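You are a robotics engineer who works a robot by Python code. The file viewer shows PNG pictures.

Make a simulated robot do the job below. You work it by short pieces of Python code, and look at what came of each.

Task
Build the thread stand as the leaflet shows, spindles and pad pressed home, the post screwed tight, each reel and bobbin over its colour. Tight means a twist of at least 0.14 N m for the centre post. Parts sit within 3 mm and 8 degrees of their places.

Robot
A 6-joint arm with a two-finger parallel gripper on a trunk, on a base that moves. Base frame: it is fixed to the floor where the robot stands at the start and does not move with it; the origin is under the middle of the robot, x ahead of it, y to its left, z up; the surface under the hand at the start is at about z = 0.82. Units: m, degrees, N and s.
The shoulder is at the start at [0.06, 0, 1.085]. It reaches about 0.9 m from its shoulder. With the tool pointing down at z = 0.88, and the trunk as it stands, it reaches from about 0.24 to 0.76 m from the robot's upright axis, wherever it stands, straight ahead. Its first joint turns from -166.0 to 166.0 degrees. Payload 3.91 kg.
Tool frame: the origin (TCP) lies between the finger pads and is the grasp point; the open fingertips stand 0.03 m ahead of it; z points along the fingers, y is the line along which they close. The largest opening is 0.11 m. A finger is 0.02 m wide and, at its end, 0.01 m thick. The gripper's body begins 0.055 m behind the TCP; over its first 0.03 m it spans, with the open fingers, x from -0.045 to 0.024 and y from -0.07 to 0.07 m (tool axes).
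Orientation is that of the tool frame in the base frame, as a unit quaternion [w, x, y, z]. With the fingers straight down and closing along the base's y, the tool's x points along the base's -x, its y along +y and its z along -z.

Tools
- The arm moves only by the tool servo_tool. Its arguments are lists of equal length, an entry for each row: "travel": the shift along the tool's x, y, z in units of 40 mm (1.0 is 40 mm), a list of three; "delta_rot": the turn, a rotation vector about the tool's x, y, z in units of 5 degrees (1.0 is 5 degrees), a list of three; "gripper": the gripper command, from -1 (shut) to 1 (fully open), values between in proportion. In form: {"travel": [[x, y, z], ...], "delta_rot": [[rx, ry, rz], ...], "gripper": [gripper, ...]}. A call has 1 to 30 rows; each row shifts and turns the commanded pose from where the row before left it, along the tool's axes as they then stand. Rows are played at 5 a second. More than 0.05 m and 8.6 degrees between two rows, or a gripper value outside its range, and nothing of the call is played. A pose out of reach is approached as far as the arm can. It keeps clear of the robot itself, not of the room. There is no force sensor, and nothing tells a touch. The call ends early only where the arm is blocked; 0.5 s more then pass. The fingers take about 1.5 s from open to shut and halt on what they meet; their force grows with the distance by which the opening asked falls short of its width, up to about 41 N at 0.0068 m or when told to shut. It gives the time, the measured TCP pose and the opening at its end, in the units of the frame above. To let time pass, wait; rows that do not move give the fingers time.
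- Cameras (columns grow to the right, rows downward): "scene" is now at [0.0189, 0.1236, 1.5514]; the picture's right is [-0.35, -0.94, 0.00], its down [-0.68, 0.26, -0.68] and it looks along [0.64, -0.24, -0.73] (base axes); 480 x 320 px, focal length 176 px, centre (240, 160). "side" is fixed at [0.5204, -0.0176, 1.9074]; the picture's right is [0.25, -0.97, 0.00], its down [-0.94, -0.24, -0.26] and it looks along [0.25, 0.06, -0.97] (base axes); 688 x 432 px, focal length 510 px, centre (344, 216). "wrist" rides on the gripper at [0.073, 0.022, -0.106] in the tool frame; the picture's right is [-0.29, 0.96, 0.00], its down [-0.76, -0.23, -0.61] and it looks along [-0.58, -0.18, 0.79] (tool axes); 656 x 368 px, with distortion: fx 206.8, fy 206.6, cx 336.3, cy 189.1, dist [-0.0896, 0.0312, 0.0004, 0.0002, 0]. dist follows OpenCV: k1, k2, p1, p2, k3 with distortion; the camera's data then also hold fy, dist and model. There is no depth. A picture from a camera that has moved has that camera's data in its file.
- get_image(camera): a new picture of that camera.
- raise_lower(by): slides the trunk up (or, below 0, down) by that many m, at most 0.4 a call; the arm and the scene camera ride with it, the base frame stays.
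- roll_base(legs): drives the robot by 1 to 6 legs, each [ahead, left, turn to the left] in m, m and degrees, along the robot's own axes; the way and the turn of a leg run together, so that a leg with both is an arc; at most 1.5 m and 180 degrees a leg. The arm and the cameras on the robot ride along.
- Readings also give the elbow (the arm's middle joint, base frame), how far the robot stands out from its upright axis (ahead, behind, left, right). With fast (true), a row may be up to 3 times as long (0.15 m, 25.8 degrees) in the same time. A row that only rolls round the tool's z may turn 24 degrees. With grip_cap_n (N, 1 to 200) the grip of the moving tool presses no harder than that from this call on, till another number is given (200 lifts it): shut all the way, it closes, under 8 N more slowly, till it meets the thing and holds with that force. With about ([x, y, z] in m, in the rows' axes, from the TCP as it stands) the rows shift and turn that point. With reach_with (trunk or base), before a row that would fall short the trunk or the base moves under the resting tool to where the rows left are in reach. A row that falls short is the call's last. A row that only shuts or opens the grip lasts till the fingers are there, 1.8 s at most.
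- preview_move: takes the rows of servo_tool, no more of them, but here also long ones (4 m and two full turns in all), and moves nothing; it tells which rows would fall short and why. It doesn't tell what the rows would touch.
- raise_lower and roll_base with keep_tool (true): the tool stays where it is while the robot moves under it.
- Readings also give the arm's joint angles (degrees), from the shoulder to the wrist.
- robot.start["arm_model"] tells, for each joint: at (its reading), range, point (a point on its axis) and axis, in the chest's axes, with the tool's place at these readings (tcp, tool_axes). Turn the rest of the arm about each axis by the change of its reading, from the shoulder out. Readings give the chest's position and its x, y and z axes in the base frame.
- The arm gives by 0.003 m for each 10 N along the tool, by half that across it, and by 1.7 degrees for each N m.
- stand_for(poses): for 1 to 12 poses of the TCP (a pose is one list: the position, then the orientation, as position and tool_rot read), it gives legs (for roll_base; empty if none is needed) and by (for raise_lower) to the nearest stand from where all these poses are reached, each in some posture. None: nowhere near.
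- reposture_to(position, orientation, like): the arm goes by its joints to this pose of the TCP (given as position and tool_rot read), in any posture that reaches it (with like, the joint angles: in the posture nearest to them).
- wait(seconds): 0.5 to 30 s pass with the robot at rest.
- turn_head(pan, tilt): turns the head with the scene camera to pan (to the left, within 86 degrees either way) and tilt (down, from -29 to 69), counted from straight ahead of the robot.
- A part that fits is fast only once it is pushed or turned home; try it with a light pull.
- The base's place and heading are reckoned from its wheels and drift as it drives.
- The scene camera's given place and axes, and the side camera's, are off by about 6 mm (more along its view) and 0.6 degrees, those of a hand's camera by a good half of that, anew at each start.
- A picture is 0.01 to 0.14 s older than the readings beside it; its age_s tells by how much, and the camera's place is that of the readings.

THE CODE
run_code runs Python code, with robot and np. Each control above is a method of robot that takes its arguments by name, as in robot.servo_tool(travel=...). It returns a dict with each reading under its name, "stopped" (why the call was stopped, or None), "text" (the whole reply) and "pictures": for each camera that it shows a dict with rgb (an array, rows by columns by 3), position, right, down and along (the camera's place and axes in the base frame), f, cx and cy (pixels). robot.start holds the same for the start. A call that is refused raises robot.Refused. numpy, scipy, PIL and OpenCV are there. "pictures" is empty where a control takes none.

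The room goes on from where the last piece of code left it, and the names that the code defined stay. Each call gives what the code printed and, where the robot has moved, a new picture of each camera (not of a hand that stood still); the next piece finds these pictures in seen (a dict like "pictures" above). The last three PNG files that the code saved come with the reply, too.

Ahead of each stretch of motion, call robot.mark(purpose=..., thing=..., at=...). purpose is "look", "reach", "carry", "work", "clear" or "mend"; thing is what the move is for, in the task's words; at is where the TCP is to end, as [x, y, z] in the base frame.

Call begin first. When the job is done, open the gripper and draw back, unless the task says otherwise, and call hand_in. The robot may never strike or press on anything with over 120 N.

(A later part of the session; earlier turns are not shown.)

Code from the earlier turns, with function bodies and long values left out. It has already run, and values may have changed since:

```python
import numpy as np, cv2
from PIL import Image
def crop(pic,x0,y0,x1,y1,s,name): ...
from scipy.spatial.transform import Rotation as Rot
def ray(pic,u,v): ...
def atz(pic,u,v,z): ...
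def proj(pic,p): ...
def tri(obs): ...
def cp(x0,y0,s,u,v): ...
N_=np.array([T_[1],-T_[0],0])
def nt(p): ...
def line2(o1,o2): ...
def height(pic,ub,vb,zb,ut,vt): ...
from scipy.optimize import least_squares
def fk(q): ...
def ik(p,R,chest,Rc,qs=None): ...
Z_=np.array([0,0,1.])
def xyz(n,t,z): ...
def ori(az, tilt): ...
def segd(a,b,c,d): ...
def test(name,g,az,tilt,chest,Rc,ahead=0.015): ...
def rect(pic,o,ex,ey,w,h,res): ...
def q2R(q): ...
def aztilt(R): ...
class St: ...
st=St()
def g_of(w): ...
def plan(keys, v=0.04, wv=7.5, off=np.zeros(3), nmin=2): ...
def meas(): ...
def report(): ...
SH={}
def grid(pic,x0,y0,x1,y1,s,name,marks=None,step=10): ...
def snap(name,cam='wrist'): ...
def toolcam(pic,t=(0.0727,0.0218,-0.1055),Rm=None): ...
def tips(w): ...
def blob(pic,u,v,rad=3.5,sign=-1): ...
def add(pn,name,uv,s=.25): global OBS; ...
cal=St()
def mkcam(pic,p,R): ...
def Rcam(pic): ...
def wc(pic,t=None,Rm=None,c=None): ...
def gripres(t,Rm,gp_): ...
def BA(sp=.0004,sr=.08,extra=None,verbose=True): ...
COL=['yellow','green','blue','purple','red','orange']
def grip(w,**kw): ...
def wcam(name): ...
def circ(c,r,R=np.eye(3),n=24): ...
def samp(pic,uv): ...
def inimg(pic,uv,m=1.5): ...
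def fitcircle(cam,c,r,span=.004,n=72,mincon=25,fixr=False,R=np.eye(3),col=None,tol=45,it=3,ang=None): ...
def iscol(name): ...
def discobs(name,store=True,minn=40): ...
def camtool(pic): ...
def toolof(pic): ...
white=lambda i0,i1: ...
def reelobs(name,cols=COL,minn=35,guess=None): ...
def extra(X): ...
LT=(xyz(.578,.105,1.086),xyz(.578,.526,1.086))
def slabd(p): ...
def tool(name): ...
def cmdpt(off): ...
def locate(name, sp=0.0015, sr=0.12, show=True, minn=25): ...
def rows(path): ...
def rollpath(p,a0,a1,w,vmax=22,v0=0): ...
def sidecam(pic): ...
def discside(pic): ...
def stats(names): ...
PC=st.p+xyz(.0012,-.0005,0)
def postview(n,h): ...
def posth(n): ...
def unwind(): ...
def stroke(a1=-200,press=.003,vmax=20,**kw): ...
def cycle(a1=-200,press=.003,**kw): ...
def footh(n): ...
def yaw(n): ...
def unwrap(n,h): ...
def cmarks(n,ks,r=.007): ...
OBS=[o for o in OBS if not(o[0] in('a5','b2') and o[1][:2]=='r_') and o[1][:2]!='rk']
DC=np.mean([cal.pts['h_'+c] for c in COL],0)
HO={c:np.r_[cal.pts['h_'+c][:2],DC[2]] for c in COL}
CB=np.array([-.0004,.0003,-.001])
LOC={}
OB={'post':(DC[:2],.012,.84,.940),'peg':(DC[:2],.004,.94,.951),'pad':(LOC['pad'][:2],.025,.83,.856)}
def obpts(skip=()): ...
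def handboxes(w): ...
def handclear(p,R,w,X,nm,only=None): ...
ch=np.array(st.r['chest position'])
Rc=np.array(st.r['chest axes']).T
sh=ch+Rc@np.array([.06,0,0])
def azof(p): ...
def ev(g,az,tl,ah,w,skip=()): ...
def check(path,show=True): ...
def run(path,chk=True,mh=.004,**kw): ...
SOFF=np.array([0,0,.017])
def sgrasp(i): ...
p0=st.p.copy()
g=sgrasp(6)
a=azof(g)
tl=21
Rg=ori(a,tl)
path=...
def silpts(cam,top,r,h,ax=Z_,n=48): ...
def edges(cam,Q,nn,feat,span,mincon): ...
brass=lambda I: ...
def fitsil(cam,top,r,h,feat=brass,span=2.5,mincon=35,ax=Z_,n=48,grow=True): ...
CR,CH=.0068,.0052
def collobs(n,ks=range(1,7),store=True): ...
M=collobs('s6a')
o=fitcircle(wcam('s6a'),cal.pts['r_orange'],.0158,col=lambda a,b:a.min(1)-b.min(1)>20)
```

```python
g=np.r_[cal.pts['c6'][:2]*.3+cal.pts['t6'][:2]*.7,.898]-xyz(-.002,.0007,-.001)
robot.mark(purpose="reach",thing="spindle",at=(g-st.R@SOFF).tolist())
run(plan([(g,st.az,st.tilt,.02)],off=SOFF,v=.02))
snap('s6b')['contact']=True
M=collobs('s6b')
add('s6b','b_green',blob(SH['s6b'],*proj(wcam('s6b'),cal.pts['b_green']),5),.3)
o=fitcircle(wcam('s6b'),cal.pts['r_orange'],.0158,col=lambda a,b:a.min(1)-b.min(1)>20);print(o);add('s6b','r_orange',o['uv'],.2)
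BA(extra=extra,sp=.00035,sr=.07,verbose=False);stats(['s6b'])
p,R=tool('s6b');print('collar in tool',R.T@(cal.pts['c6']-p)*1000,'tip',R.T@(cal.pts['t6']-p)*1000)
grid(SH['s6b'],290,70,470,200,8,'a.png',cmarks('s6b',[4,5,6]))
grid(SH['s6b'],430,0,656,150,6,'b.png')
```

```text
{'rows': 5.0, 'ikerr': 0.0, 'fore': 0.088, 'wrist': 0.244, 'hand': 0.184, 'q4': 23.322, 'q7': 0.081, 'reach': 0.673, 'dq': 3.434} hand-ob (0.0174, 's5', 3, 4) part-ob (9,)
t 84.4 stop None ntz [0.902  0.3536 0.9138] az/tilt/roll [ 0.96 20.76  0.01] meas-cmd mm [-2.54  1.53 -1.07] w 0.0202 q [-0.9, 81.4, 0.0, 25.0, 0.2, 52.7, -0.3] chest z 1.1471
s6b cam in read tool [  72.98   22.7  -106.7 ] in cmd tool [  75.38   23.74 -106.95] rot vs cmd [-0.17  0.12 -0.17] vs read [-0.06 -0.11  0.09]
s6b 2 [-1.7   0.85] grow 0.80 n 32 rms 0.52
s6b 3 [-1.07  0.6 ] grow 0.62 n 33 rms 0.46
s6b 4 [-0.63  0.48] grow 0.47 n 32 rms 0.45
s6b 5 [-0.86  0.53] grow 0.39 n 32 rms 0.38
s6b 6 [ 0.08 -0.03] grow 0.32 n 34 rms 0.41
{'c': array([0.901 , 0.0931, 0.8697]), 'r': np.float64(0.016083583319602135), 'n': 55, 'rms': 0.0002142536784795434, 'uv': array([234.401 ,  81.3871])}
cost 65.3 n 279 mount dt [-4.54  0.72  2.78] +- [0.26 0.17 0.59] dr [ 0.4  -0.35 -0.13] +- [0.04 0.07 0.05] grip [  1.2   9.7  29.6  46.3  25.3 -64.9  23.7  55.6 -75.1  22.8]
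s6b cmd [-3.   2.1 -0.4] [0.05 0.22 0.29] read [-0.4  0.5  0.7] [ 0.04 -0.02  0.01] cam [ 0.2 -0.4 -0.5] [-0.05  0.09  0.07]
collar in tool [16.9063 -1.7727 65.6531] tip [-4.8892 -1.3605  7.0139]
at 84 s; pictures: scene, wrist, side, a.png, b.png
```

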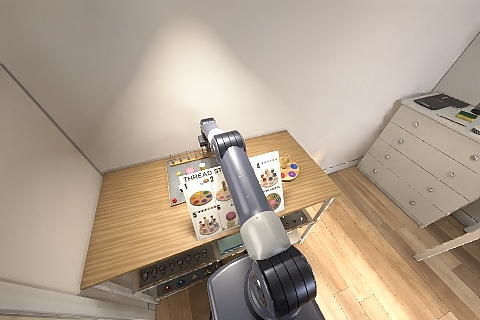

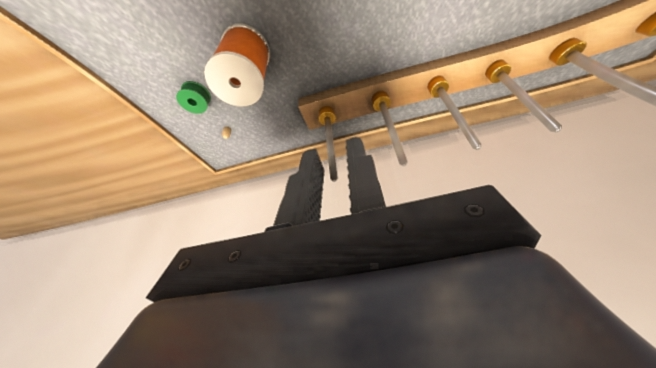

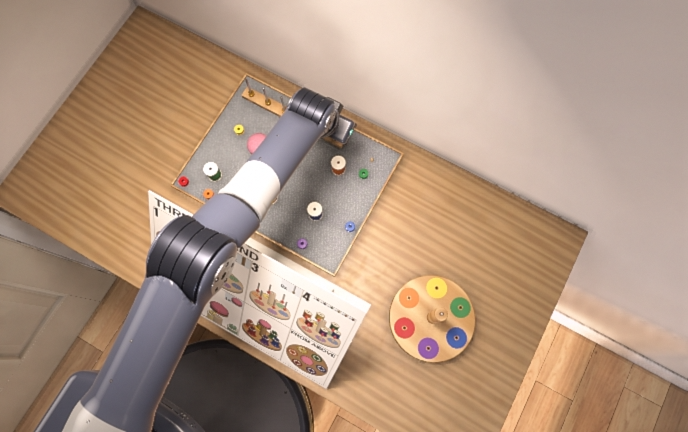

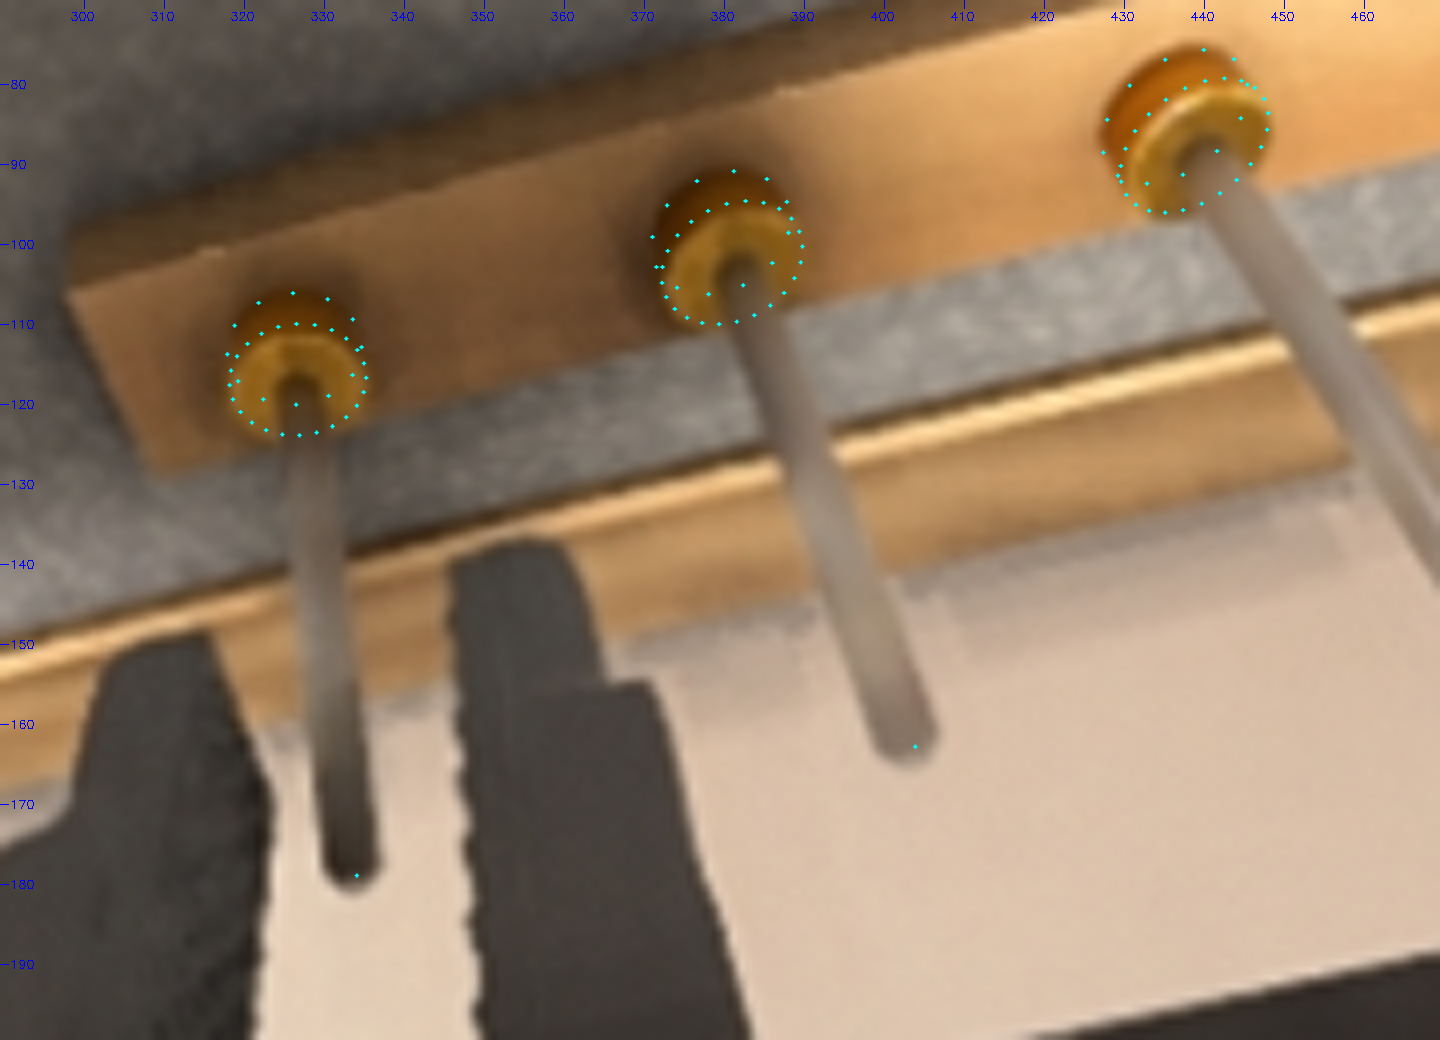

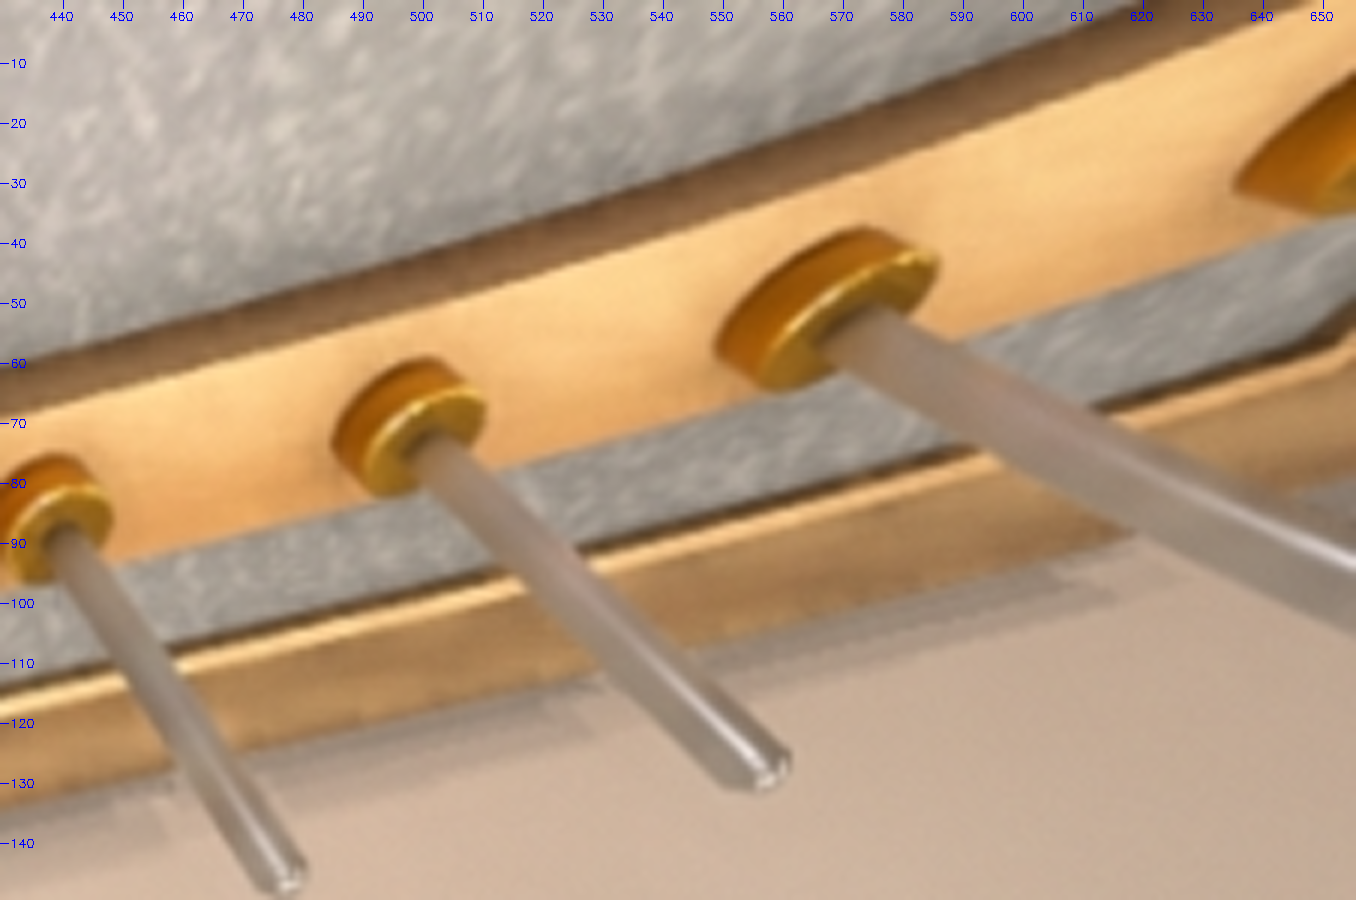

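```python
def reanchor(dp,daz=0):
    st.p=st.p+dp;st.az+=daz;st.R=ori(st.az,st.tilt)
reanchor(xyz(-.0029,.0014,0),.33)
p,R=tool('s6b');tg=st.p+R[:,1]*(-.0016)-R[:,0]*.0005
run([(tg,st.az,st.tilt,.012),(tg,st.az,st.tilt,0)],chk=False)
snap('s6c')['contact']=True
for r_ in(.0066,.007):
  for h_ in(.005,.006,.007,.008):
    oo=[fitsil(wcam(n),cal.pts[f'c{i}']+[0,0,(h_-.0052)/2],r_,h_,grow=False) for n,i in[('a3',5),('a3',6),('s6b',2),('s6b',3),('s6b',4),('s6a',1),('s6a',2),('a2',4)]]
    print(r_,h_,np.round(np.mean([o['rms'] for o in oo]),3))
Image.fromarray(np.hstack([grid(SH[n],295,90,370,200,8,None) for n in('s6b','s6c')])).save('a.png')
```

```text
t 85.4 stop None ntz [0.9008 0.3536 0.9142] az/tilt/roll [ 0.96 20.76  0.01] meas-cmd mm [-1.37  1.72 -0.85] w 0.0037 q [-0.8, 81.6, 0.0, 24.6, 0.3, 53.0, -0.4] chest z 1.147
s6c cam in read tool [  72.13   21.4  -104.88] in cmd tool [  73.24   23.22 -104.86] rot vs cmd [0.05 0.21 0.07] vs read [ 0.04 -0.02  0.02]
0.0066 0.005 0.438
0.0066 0.006 0.346
0.0066 0.007 0.262
0.0066 0.008 0.253
0.007 0.005 0.54
0.007 0.006 0.391
0.007 0.007 0.288
0.007 0.008 0.223
at 85 s; pictures: scene, wrist, side, a.png
```

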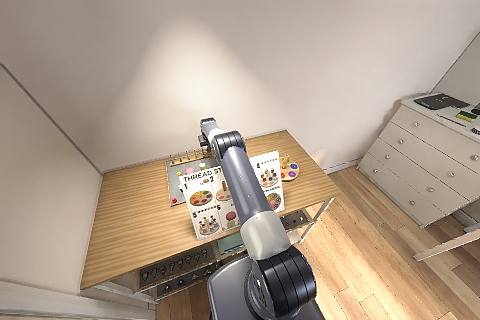

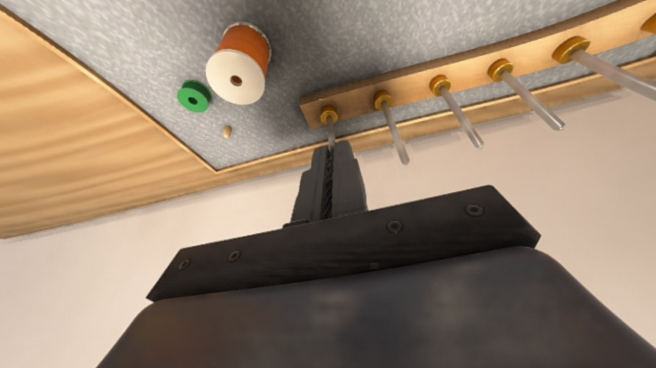

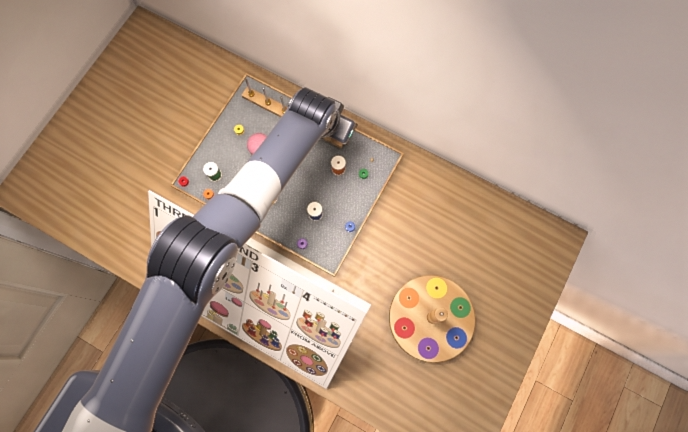

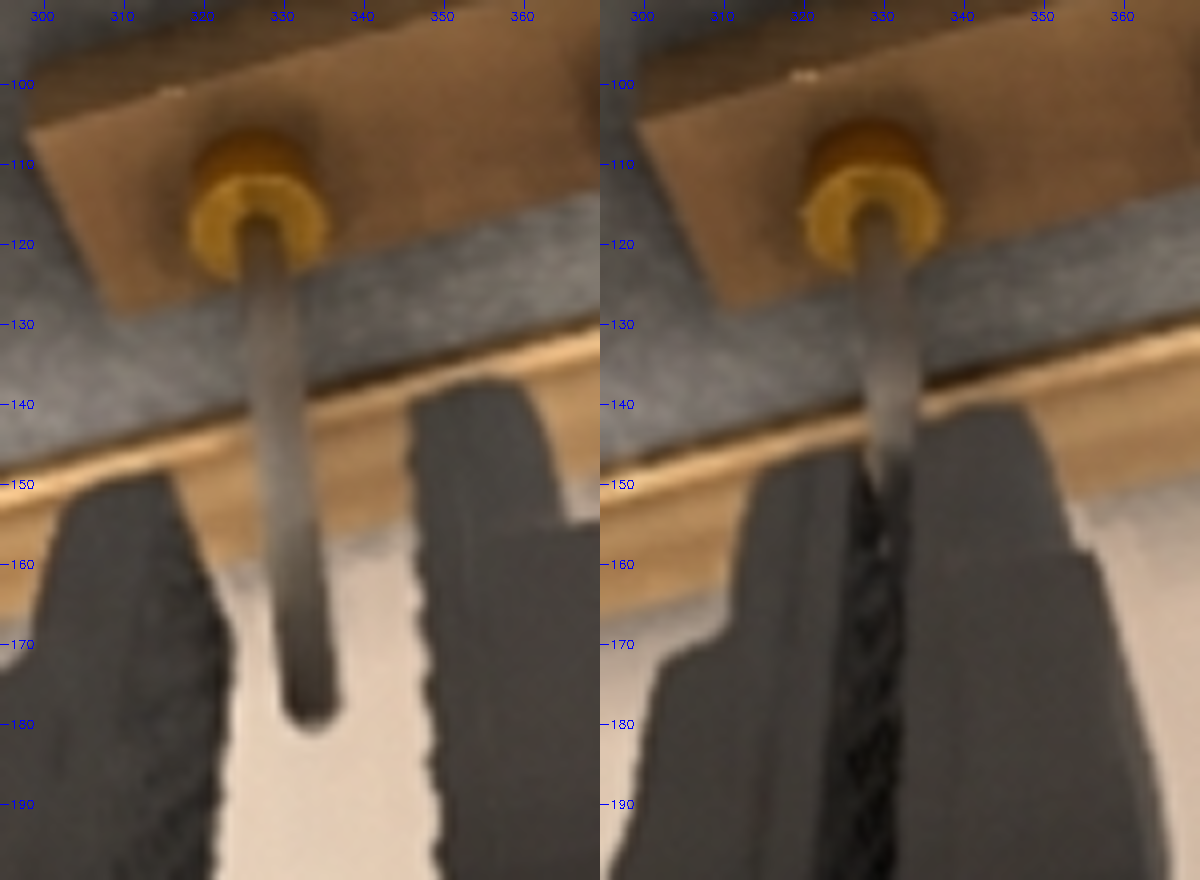

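```python
CR,CH=.007,.008
for i in range(1,7): cal.pts[f'c{i}'][2]+=.0014
import io,contextlib
def quiet(f,*a,**k):
    with contextlib.redirect_stdout(io.StringIO()): return f(*a,**k)
for n in('a1','a2','a3','a5','s6a','s6b'): quiet(collobs,n)
collobs('s6c',range(1,6))
add('s6c','b_green',blob(SH['s6c'],*proj(wcam('s6c'),cal.pts['b_green']),5),.3)
o=fitcircle(wcam('s6c'),cal.pts['r_orange'],.0158,col=lambda a,b:a.min(1)-b.min(1)>20);add('s6c','r_orange',o['uv'],.2)
BA(extra=extra,sp=.00035,sr=.07,verbose=False);stats(['s6c'])
for i in range(1,7): print(i,nt(cal.pts[f'c{i}'])*1000,nt(cal.pts[f't{i}'])*1000)
def inhand(n,i):
    cam=wcam(n);o=fitsil(cam,cal.pts[f'c{i}'],CR,CH);c=atz(cam,*o['uv'],cal.pts[f'c{i}'][2]);p,R=tool(n)
    cT=R.T@(c-p);print('collar top in tool',cT*1000,'moved',nt(c-cal.pts[f'c{i}'])*1000,'n',o['n'],'rms %.2f'%o['rms']);return cT,R.T@Z_
cT,aT=inhand('s6c',6)
st.held=dict(w=.005,bot=cT-aT*.02,r=.007,h=.08);OB.pop('s6');st.skip=()
def carry_spindle(col,az,via,zh=.020):
    off=cT-aT*CH;b0=cmdpt(off);hv=HO[col]+[0,0,zh]-CB
    keys=[(b0+[0,0,.016],st.az,st.tilt,0),(b0+[0,0,.045]-.006*N_,st.az,st.tilt,0)]+[(xyz(*v[:3]),v[3],st.tilt,0) for v in via]+[(hv+[0,0,.022],az,st.tilt,0),(hv,az,st.tilt,0)]
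    path=plan(keys,off=off);robot.mark(purpose="carry",thing="spindle",at=(path[-1][0]-[0,0,zh]).tolist());run(path)
carry_spindle('red',32,[(.83,.27,.92,4),(.69,.09,.925,24)])
snap('r1');p,R=locate('r1')
def hoverview(n,col,s=12):
    p,R=tool(n);c=p+R@cT;a=R@aT;cam=wcam(n);print('collar bottom - hole',nt(c-a*CH-HO[col])*1000,'axis',nt(a))
    u=np.round(proj(cam,c-a*.015)).astype(int)
    return grid(SH[n],u[0]-30,u[1]-35,u[0]+30,u[1]+35,s,None,np.vstack([silpts(cam,c,CR,CH,a,24)[0],proj(cam,circ(HO[col],.003,n=12)),proj(cam,c-a*.018)[None]]))
Image.fromarray(hoverview('r1','red')).save('a.png')
```

```text
s6c 2 [ 1.36 -1.99] grow -0.44 n 41 rms 0.21
s6c 3 [ 0.94 -1.67] grow -0.41 n 42 rms 0.21
s6c 4 [ 0.62 -1.46] grow -0.39 n 40 rms 0.20
s6c 5 [ 0.59 -1.24] grow -0.16 n 36 rms 0.31
cost 66.8 n 291 mount dt [-4.68  0.65  2.8 ] +- [0.26 0.17 0.59] dr [ 0.38 -0.3  -0.15] +- [0.04 0.07 0.05] grip [  1.1   9.7  29.6  46.2  25.3 -64.9  23.6  55.5 -75.1  22.8]
s6c cmd [-0.3  1.3 -0.7] [-0.01  0.19 -0.08] read [ 1.1 -0.5  0.2] [-0.01 -0.04 -0.03] cam [0.3 0.  0.5] [ 0.02 -0.02  0.  ]
1 [910.8625 577.4863 848.6748] [910.7545 577.5783 909.5226]
2 [910.4777 532.4243 848.5508] [910.0519 532.4177 909.504 ]
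3 [910.0782 487.414  848.6375] [910.0157 487.6322 909.4944]
4 [909.758  442.5027 848.5944] [909.141  442.5831 909.4853]
5 [909.4848 397.4877 848.5929] [908.8348 398.0489 909.5305]
6 [909.2535 352.51   848.5401] [908.7603 353.024  909.4916]
collar top in tool [16.3785  0.0849 64.2252] moved [0.1345 0.7913 0.    ] n 34 rms 0.42
{'rows': 16.0, 'ikerr': 0.0, 'fore': 0.095, 'wrist': 0.073, 'hand': 0.004, 'q4': 24.96, 'q7': 94.533, 'reach': 0.671, 'dq': 10.448} hand-ob (0.0258, 's5', 3, 0) part-ob (0.0265, 'r_orange', 3)
Traceback (most recent call last):
  File "code38", line 22, in <module>
    carry_spindle('red',32,[(.83,.27,.92,4),(.69,.09,.925,24)])
    ~~~~~~~~~~~~~^^^^^^^^^^^^^^^^^^^^^^^^^^^^^^^^^^^^^^^^^^^^^^
  File "code38", line 21, in carry_spindle
    path=plan(keys,off=off);robot.mark(purpose="carry",thing="spindle",at=(path[-1][0]-[0,0,zh]).tolist());run(path)
                                                                                                           ~~~^^^^^^
  File "code34", line 24, in run
    c=check(path);assert c['ikerr']<.002 and c['fore']>.052 and c['wrist']>.055 and c['hand']>.012 and c['hc']>mh and c['pc']>.005,'unsafe path'
                         ^^^^^^^^^^^^^^^^^^^^^^^^^^^^^^^^^^^^^^^^^^^^^^^^^^^^^^^^^^^^^^^^^^^^^^^^^^^^^^^^^^^^^^^^^^^^^^^^^^^^^^^^^
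AssertionError: unsafe path
at 85 s; pictures: none, as the robot has not moved
```

```python
def spath(col,az,via,zh=.020):
    off=cT-aT*CH;b0=cmdpt(off);hv=HO[col]+[0,0,zh]-CB
    keys=[(b0+[0,0,.016],st.az,st.tilt,0),(b0+[0,0,.045]-.006*N_,st.az,st.tilt,0)]+[(xyz(*v[:3]),v[3],st.tilt,0) for v in via]+[(hv+[0,0,.022],az,st.tilt,0),(hv,az,st.tilt,0)]
    return plan(keys,off=off)
def hoverview(n,col,s=12):
    p,R=tool(n);c=p+R@cT;a=R@aT;cam=wcam(n);print('collar bottom - hole',nt(c-a*CH-HO[col])*1000,'axis',nt(a))
    u=np.round(proj(cam,c-a*.015)).astype(int)
    return grid(SH[n],u[0]-30,u[1]-35,u[0]+30,u[1]+35,s,None,np.vstack([silpts(cam,c,CR,CH,a,24)[0],proj(cam,circ(HO[col],.003,n=12)),proj(cam,c-a*.018)[None]]))
path=spath('red',35,[(.84,.24,.92,8),(.74,.09,.925,28),(.665,.035,.915,35)]);c=check(path)
if c['hand']>.018:
    robot.mark(purpose="carry",thing="spindle",at=(path[-1][0]-[0,0,.02]).tolist());run(path)
    snap('r1');p,R=locate('r1')
    Image.fromarray(hoverview('r1','red')).save('a.png')
```

```text
{'rows': 17.0, 'ikerr': 0.0, 'fore': 0.095, 'wrist': 0.104, 'hand': 0.017, 'q4': 24.952, 'q7': 96.974, 'reach': 0.671, 'dq': 10.087} hand-ob (0.0218, 'post', 0, 13) part-ob (0.0264, 'r_orange', 3)
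at 85 s; pictures: none, as the robot has not moved
```

```python
path=spath('red',48,[(.84,.24,.92,10),(.74,.09,.925,35),(.665,.035,.915,47)]);c=check(path)
if c['hand']>.018:
    robot.mark(purpose="carry",thing="spindle",at=(path[-1][0]-[0,0,.02]).tolist());run(path)
    snap('r1');p,R=locate('r1')
    Image.fromarray(hoverview('r1','red')).save('a.png')
```

```text
{'rows': 17.0, 'ikerr': 0.0, 'fore': 0.095, 'wrist': 0.112, 'hand': 0.023, 'q4': 24.952, 'q7': 107.056, 'reach': 0.671, 'dq': 10.843} hand-ob (0.022, 'post', 0, 13) part-ob (0.0264, 'r_orange', 3)
{'rows': 17.0, 'ikerr': 0.0, 'fore': 0.095, 'wrist': 0.112, 'hand': 0.023, 'q4': 24.952, 'q7': 107.056, 'reach': 0.671, 'dq': 10.843} hand-ob (0.022, 'post', 0, 13) part-ob (0.0264, 'r_orange', 3)
t 90.0 stop None ntz [0.6039 0.0231 0.9328] az/tilt/roll [48.02 20.83  0.45] meas-cmd mm [ 1.14  1.76 -2.3 ] w 0.0037 q [43.2, 59.9, 0.0, 68.1, 25.5, 55.6, -106.5] chest z 1.147
r1 cam in read tool [  74.19   22.1  -105.19] in cmd tool [  72.71   21.83 -102.68] rot vs cmd [-0.34  0.1   0.16] vs read [ 0.09 -0.07  0.02]
r1 spots {'g': 31, 'b': 72, 'p': 72, 'r': 62, 'o': 43} cost 0.9 corr [ 0.1  -0.34  0.51] [-0.    0.04  0.09] true-cmd [ 0.5   0.71 -1.5 ] true-read [-0.64 -1.05  0.8 ]
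collar bottom - hole [ 0.4708  0.7057 19.4832] axis [ 0.0044 -0.0049  1.    ]
at 90 s; pictures: scene, wrist, side, a.png
```

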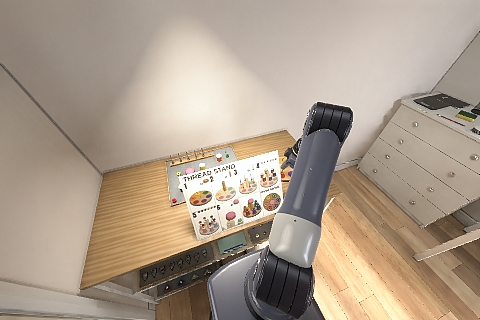

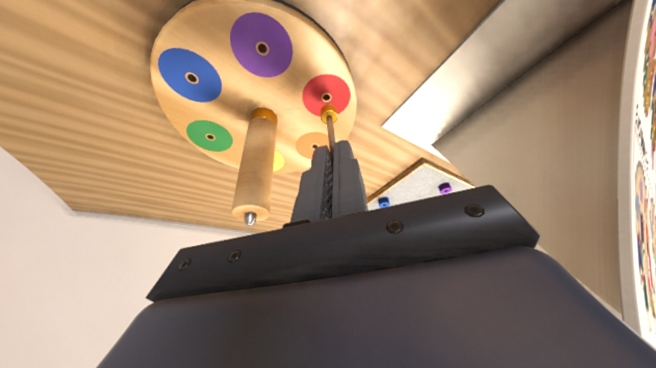

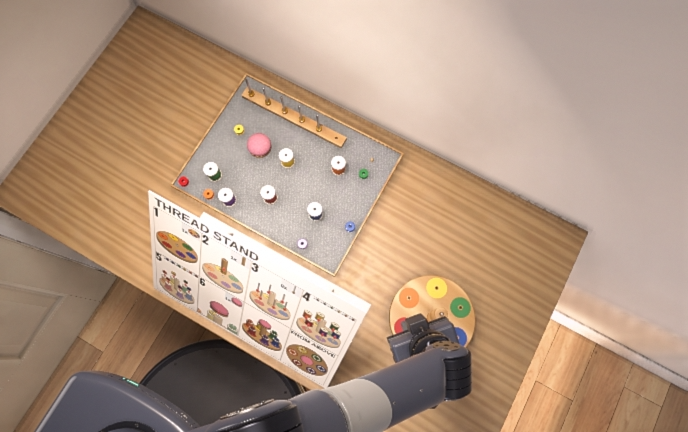

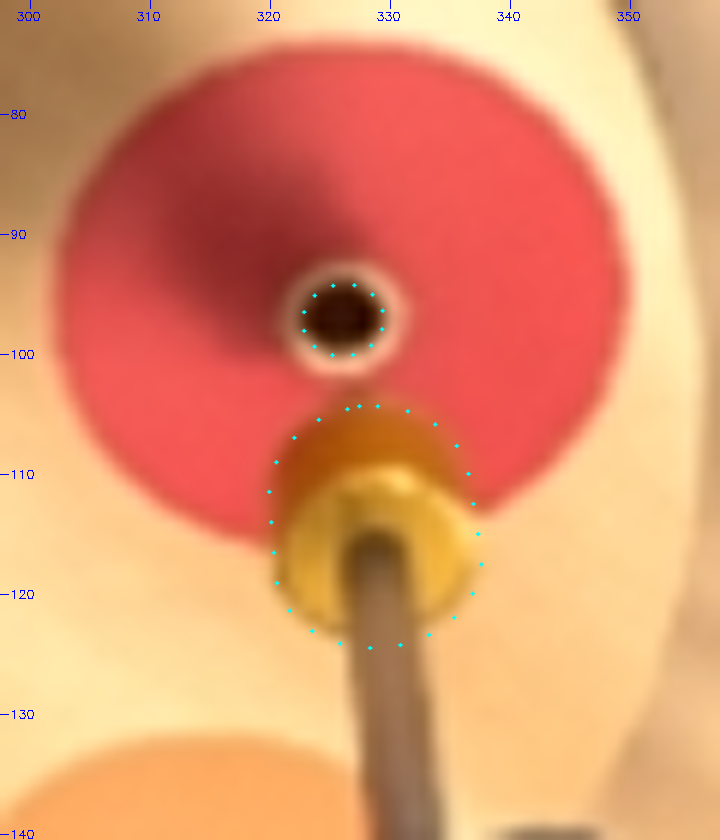

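```python
def refine_hand(n,cT,aT):
    p,R=tool(n);cam=wcam(n);c=p+R@cT;a=R@aT
    o=fitsil(cam,c,CR,CH,ax=a,mincon=30);c2=atz(cam,*o['uv'],c[2]);print('shift px',np.round(o['sft'],2),'mm in tool',np.round(R.T@(c2-c)*1000,2),'n',o['n'],'rms %.2f grow %.2f'%(o['rms'],o['grow']))
    return R.T@(c2-p)
cT=refine_hand('r1',cT,aT)
Image.fromarray(hoverview('r1','red')).save('a.png')
def spindle_err(n,col):
    p,R=tool(n);return p+R@(cT-aT*(CH+.008))-HO[col]
e=spindle_err('r1','red');print('peg tip - hole',nt(e)*1000)
st.held['bot']=cT-aT*.016
b=st.p-np.r_[e[:2],0]
zb=(tool('r1')[0]+tool('r1')[1]@(cT-aT*CH)-HO['red'])[2]
robot.mark(purpose="carry",thing="spindle",at=(b-[0,0,zb]).tolist())
run(plan([(b-[0,0,zb-.013],st.az,st.tilt,0),(b-[0,0,zb-.003],st.az,st.tilt,0)],v=.005),chk=False)
snap('r2')['contact']=True;locate('r2');refine_hand('r2',cT,aT)
Image.fromarray(hoverview('r2','red')).save('b.png')
```

```text
shift px [-0.36 -0.07] mm in tool [ 0.15 -0.26 -0.06] n 38 rms 0.23 grow -0.39
collar bottom - hole [ 0.5511  0.4101 19.4832] axis [ 0.0044 -0.0049  1.    ]
peg tip - hole [ 0.5161  0.4496 11.4834]
t 91.5 stop None ntz [0.602  0.022  0.9174] az/tilt/roll [48.08 21.07 -0.  ] meas-cmd mm [-0.23  1.11 -1.21] w 0.0037 q [43.4, 61.4, 0.0, 68.5, 26.4, 53.8, -108.0] chest z 1.1469
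r2 cam in read tool [  72.53   22.01 -104.57] in cmd tool [  72.5    22.77 -103.12] rot vs cmd [ 0.09 -0.08  0.01] vs read [ 0.12 -0.01  0.09]
r2 spots {'g': 34, 'b': 72, 'p': 72, 'r': 51, 'o': 28} cost 1.4 corr [0.1  0.21 0.6 ] [0.01 0.05 0.08] true-cmd [-0.    1.41 -0.87] true-read [0.23 0.3  0.35]
shift px [ 0.17 -0.48] mm in tool [ 0.38  0.27 -0.15] n 21 rms 0.21 grow -0.50
collar bottom - hole [0.0494 0.5179 3.6574] axis [-0.0027 -0.0031  1.    ]
at 92 s; pictures: scene, wrist, side, a.png, b.png
```

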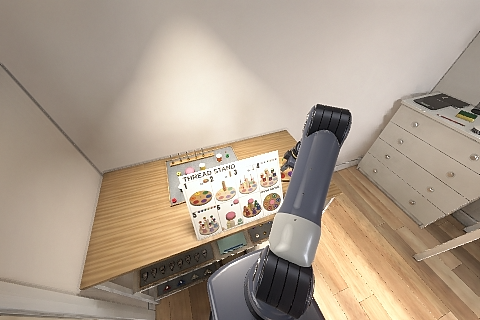

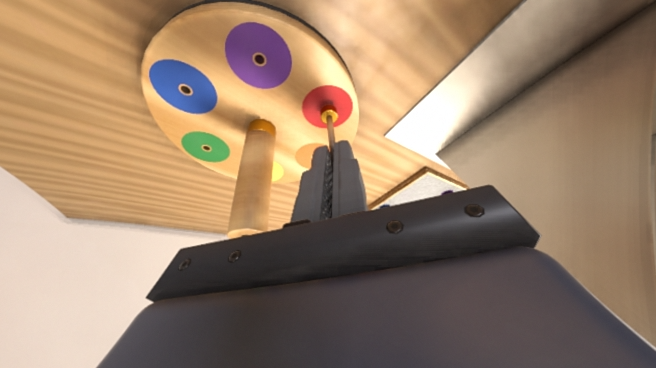

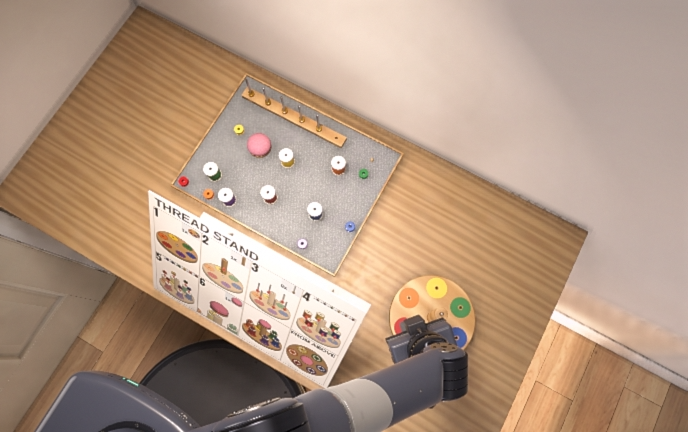

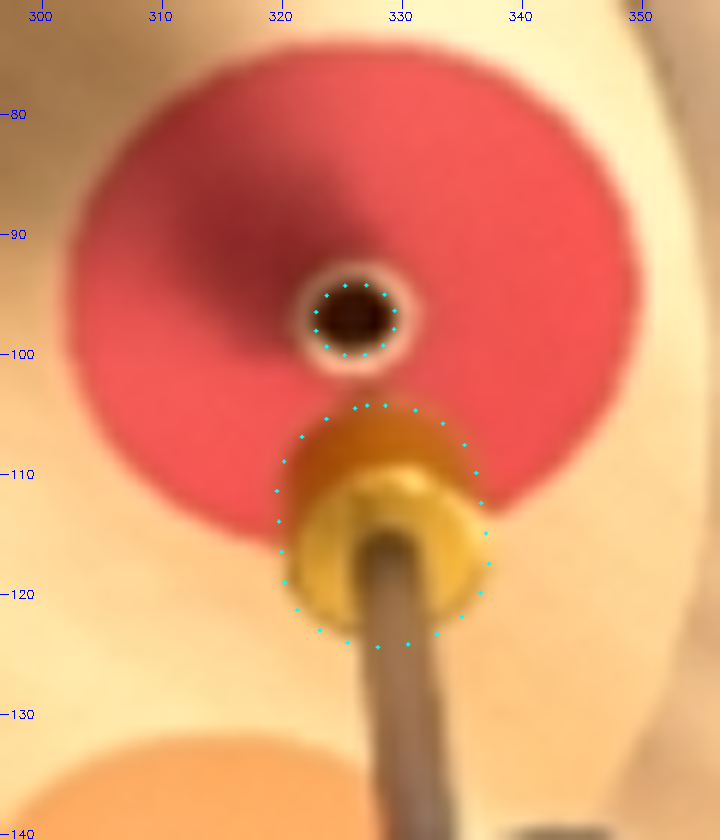

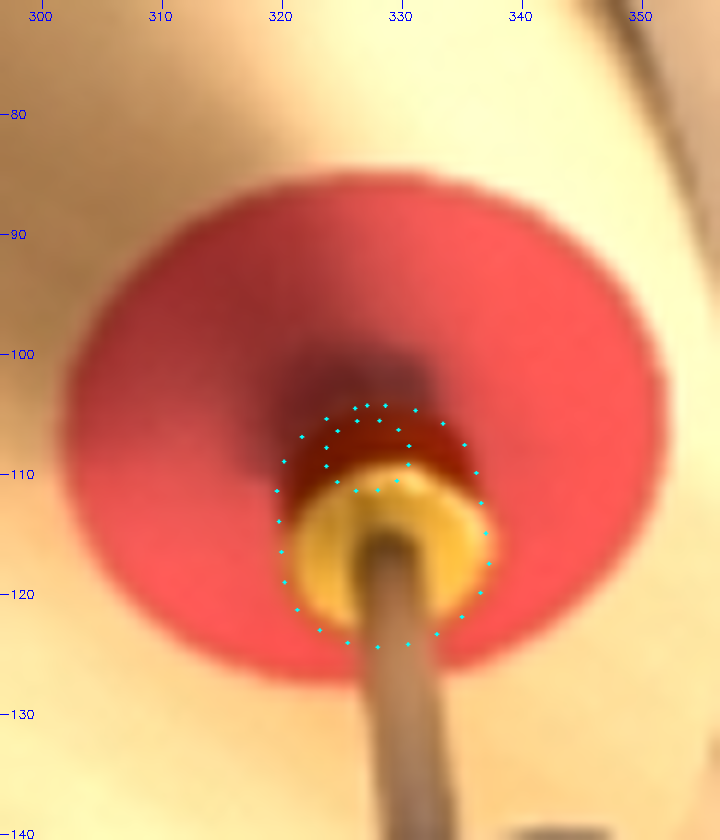

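```python
def comp(F):
    # commanded offset that gives force F (base frame) on a fixed thing
    return st.R@(np.array([.00015,.00015,.0003])*(st.R.T@F))
p0=st.p+xyz(0,-.0003,0)
robot.mark(purpose="work",thing="spindle",at=(p0-[0,0,.0037]).tolist())
pe=p0-[0,0,.0037]+comp(np.array([0,0,-25.]))
run([(p0+(pe-p0)*u,st.az,st.tilt,0) for u in(.15,.35,.55,.75,.92,1,1)],chk=False)
snap('r3')['contact']=True;locate('r3');refine_hand('r3',cT,aT)
Image.fromarray(hoverview('r3','red')).save('b.png')
```

```text
t 93.0 stop None ntz [0.6024 0.0222 0.9143] az/tilt/roll [48.18 20.92 -0.1 ] meas-cmd mm [-0.71  0.67  6.4 ] w 0.0037 q [43.4, 62.0, 0.0, 68.0, 26.3, 53.6, -107.9] chest z 1.1465
r3 cam in read tool [  72.37   21.93 -105.33] in cmd tool [  69.99   22.69 -111.38] rot vs cmd [ 0.03  0.1  -0.1 ] vs read [0.01 0.03 0.1 ]
r3 spots {'g': 34, 'b': 72, 'p': 72, 'r': 68, 'o': 30} cost 0.9 corr [ 0.11 -0.36  0.21] [ 0.05  0.07 -0.  ] true-cmd [-0.53  0.38  6.58] true-read [ 0.18 -0.29  0.18]
shift px [ 0.14 -0.51] mm in tool [ 0.41  0.26 -0.16] n 21 rms 0.21 grow -0.56
collar bottom - hole [ 0.2239 -0.0342  0.3639] axis [-0.0008 -0.0009  1.    ]
at 93 s; pictures: scene, wrist, side, b.png
```

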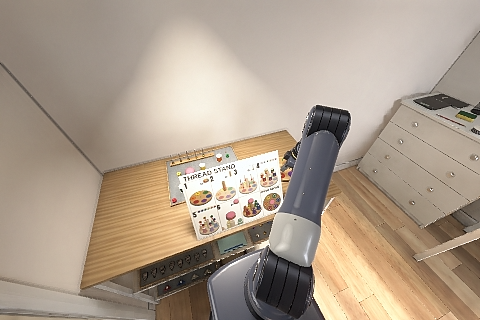

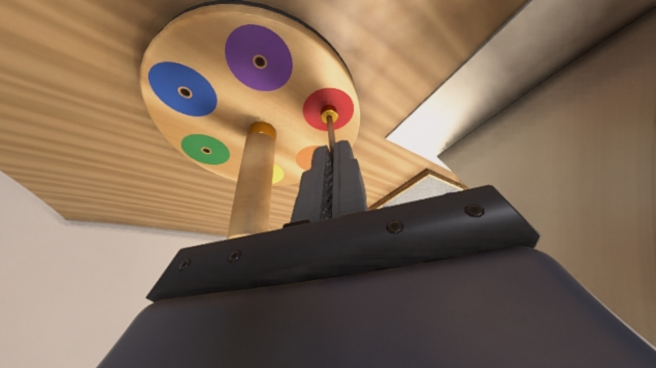

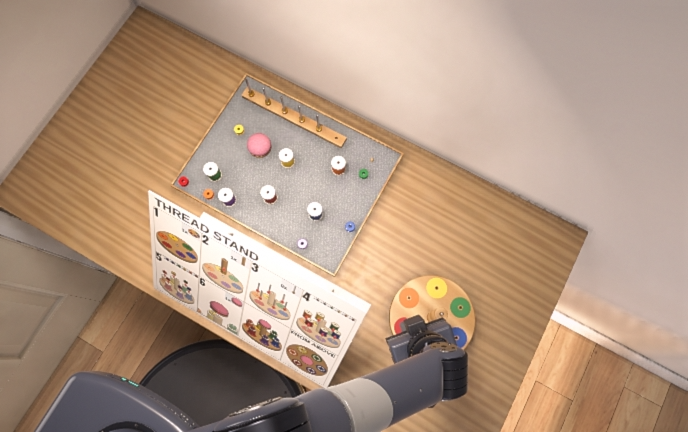

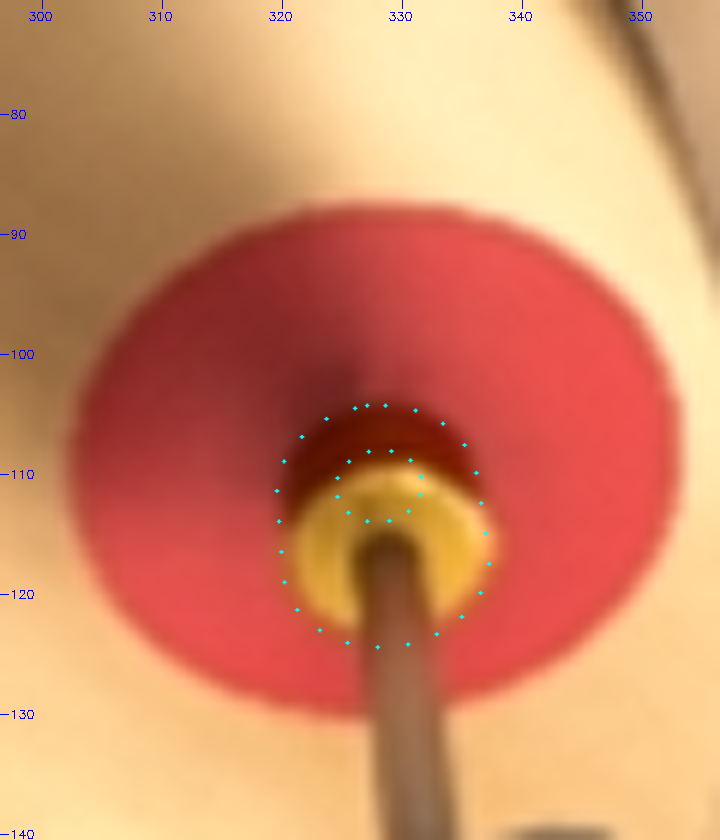

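```python
pn=tool('r3')[0]-xyz(.0003,.0005,-.0011)   # neutral commanded pose
pe=pn+comp(np.array([0,0,6.5]));p0=st.p.copy()
run([(p0+(pe-p0)*u,st.az,st.tilt,0) for u in(.4,.8,1,1)],chk=False)
snap('r4')['contact']=True;locate('r4');refine_hand('r4',cT,aT)
Image.fromarray(hoverview('r4','red')).save('b.png')
```

```text
t 93.9 stop None ntz [0.6023 0.0223 0.9144] az/tilt/roll [48.18 20.82 -0.06] meas-cmd mm [ 0.31  1.13 -3.  ] w 0.0037 q [43.4, 61.7, 0.0, 68.4, 26.3, 53.5, -108.0] chest z 1.1479
r4 cam in read tool [  72.57   21.98 -105.18] in cmd tool [  72.4    22.24 -102.24] rot vs cmd [ 0.01  0.14 -0.1 ] vs read [ 0.02 -0.05  0.1 ]
r4 spots {'g': 34, 'b': 72, 'p': 72, 'r': 68, 'o': 30} cost 0.8 corr [ 0.17 -0.36  0.14] [ 0.05  0.06 -0.  ] true-cmd [ 0.53  0.84 -2.92] true-read [ 0.22 -0.29  0.08]
shift px [ 0.04 -0.38] mm in tool [ 0.33  0.14 -0.12] n 22 rms 0.16 grow -0.44
collar bottom - hole [0.167  0.0258 0.3585] axis [ 0.0002 -0.0004  1.    ]
at 94 s; pictures: scene, wrist, side, b.png
```

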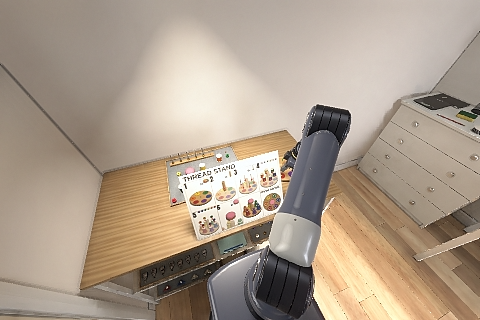

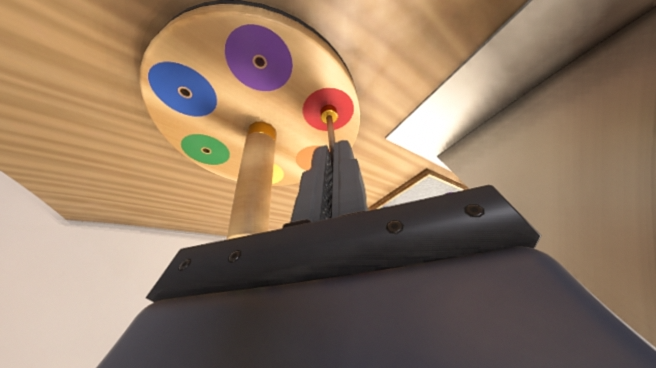

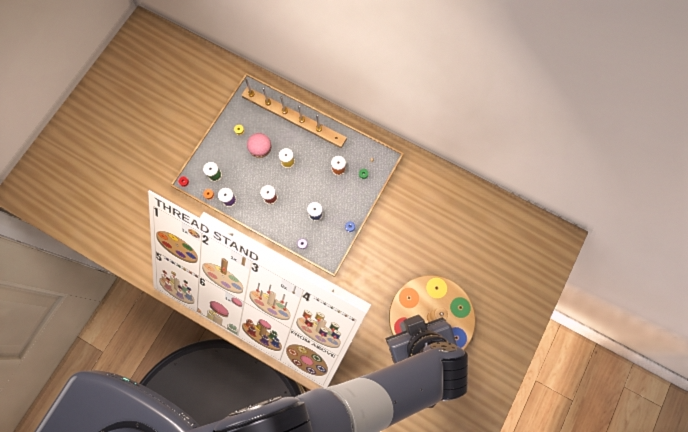

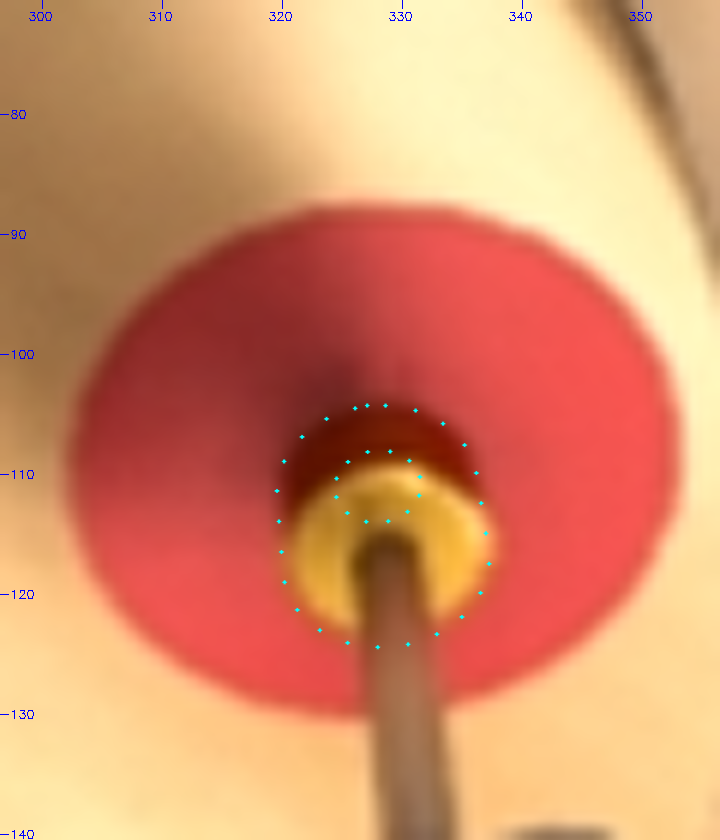

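```python
def release(w,pn):
    run([(pn,st.az,st.tilt,st.w),(pn,st.az,st.tilt,w)],chk=False)
def locate_rack(n,ks):
    pic=SH[n];cal.cor.pop(n,None)
    for it in range(2):
        cam=wcam(n);X=[];U=[]
        for i in ks:
            c=cal.pts[f'c{i}']
            if not inimg(cam,proj(cam,c),12): continue
            o=fitsil(cam,c,CR,CH,span=3.5 if it==0 else 2.5)
            if o and o['n']>25: X.append(c);U.append(o['uv'])
        for k in('r_orange','r_yellow'):
            if k in OB and inimg(cam,proj(cam,cal.pts[k]),10):
                o=fitcircle(cam,cal.pts[k],.0159,col=lambda a,b:a.min(1)-b.min(1)>20)
                if o and o['n']>50: X.append(cal.pts[k]);U.append(o['uv'])
        X=np.array(X);U=np.array(U)
        f=lambda c:np.r_[((np.atleast_2d(proj(wc(pic,c=c),X))-U)/.25).ravel(),c[:3]/.0005,c[3:]/np.radians(.08)]
        r=least_squares(f,np.zeros(6),x_scale=1e-3,loss='soft_l1',f_scale=2);cal.cor[n]=r.x
    p,R=tool(n);print(n,'pts',len(X),'cost %.1f'%r.cost,'corr',np.round(nt(r.x[:3])*1000,2),'true-cmd',np.round(nt(p-pic['cp'])*1000,2),'rot',np.round(np.degrees(nt(Rot.from_matrix(R@pic['cR'].T).as_rotvec())),2))
    return p,R
def goto_spindle(i,tl,via,go=True):
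    g=np.r_[cal.pts[f'c{i}'][:2],.8975]-xyz(-.0003,.0008,-.0007);a=azof(g);Rg=ori(a,tl);g0=cmdpt(SOFF)
    keys=[(g0-st.R[:,2]*.02+[0,0,.012],st.az,st.tilt,.022)]+[(xyz(*v[:3]),v[3],v[4],.022) for v in via]+[(g-Rg[:,2]*.035+[0,0,.01],a,tl,.022),(g,a,tl,.021)]
    path=plan(keys,off=SOFF,wv=8);st.skip=(f's{i}',st.last)
    if not go: return check(path)
    robot.mark(purpose="reach",thing="spindle",at=path[-1][0].tolist());run(path)
def grip_spindle(i):
    global cT,aT
    n=f's{i}b';snap(n)['contact']=True;ks=[k for k in range(1,7) if f's{k}' in OB];p,R=locate_rack(n,ks)
    g=np.r_[cal.pts[f'c{i}'][:2],.8975];e=R.T@(g-p)-SOFF;print('rod in tool - wanted',e*1000)
    assert np.abs(e).max()<.006
    d=R@np.array([e[0] if abs(e[0])>.001 else 0,e[1],0]);tg=st.p+d
    run([(tg,st.az,st.tilt,.012),(tg,st.az,st.tilt,0)],chk=False)
    m=f's{i}c';snap(m)['contact']=True;locate_rack(m,ks)
    cT,aT=inhand(m,i);st.held=dict(w=.005,bot=cT-aT*.016,r=.007,h=.08);OB.pop(f's{i}');st.skip=()
    Image.fromarray(np.hstack([grid(SH[x],295,85,370,200,6,None,silpts(wcam(x),cal.pts[f'c{i}'],CR,CH,Z_,20)[0]) for x in(n,m)])).save('a.png')
robot.mark(purpose="clear",thing="spindle",at=(pn+[0,0,.04]).tolist())
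release(.022,pn);st.held=None;OB['p_red']=(HO['red'][:2],.003,.84,.91);st.last='p_red'
goto_spindle(5,21,[(.625,.02,.965,48,21),(.72,.07,.99,38,21),(.83,.26,.98,14,21)])
grip_spindle(5)
```

```text
t 94.6 stop None ntz [0.6034 0.023  0.9143] az/tilt/roll [48.2  20.85  0.05] meas-cmd mm [ 1.16  1.58 -1.28] w 0.0213 q [43.2, 61.8, 0.0, 68.1, 26.2, 53.7, -107.7] chest z 1.1482
{'rows': 18.0, 'ikerr': 0.0, 'fore': 0.084, 'wrist': 0.114, 'hand': 0.029, 'q4': 21.643, 'q7': 107.799, 'reach': 0.676, 'dq': 9.467} hand-ob (0.0139, 'post', 0, 2) part-ob (9,)
t 98.7 stop None ntz [0.9055 0.3988 0.9136] az/tilt/roll [ 3.92 20.58  0.15] meas-cmd mm [ 1.82  2.5  -0.47] w 0.0213 q [-4.3, 83.2, 0.0, 21.4, 0.1, 54.6, 0.3] chest z 1.1481
s5b cam in read tool [  74.22   21.86 -104.49] in cmd tool [  71.68   24.29 -103.92] rot vs cmd [-0.1   0.36  0.34] vs read [-0.01 -0.06  0.16]
s5b pts 6 cost 1.1 corr [ 0.13 -0.36 -0.33] true-cmd [ 1.61  2.07 -1.27] rot [ 0.16  0.4  -0.23]
rod in tool - wanted [ 1.5445 -1.1691 -1.236 ]
t 100.2 stop None ntz [0.9032 0.3963 0.9134] az/tilt/roll [ 3.99 21.07 -0.05] meas-cmd mm [ 0.82  1.29 -0.12] w 0.0037 q [-4.2, 82.3, 0.0, 23.4, -0.1, 53.1, 0.2] chest z 1.148
s5c cam in read tool [  72.74   22.62 -105.31] in cmd tool [  72.04   24.05 -104.75] rot vs cmd [ 0.05 -0.12  0.13] vs read [-0.03 -0.05  0.08]
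s5c pts 6 cost 4.2 corr [ 0.15  0.1  -0.47] true-cmd [ 0.98  1.65 -0.63] rot [-0.03 -0.13 -0.17]
collar top in tool [17.6791  0.019  62.1047] moved [-0.2831 -0.4644  0.    ] n 33 rms 0.31
at 100 s; pictures: scene, wrist, side, a.png
```

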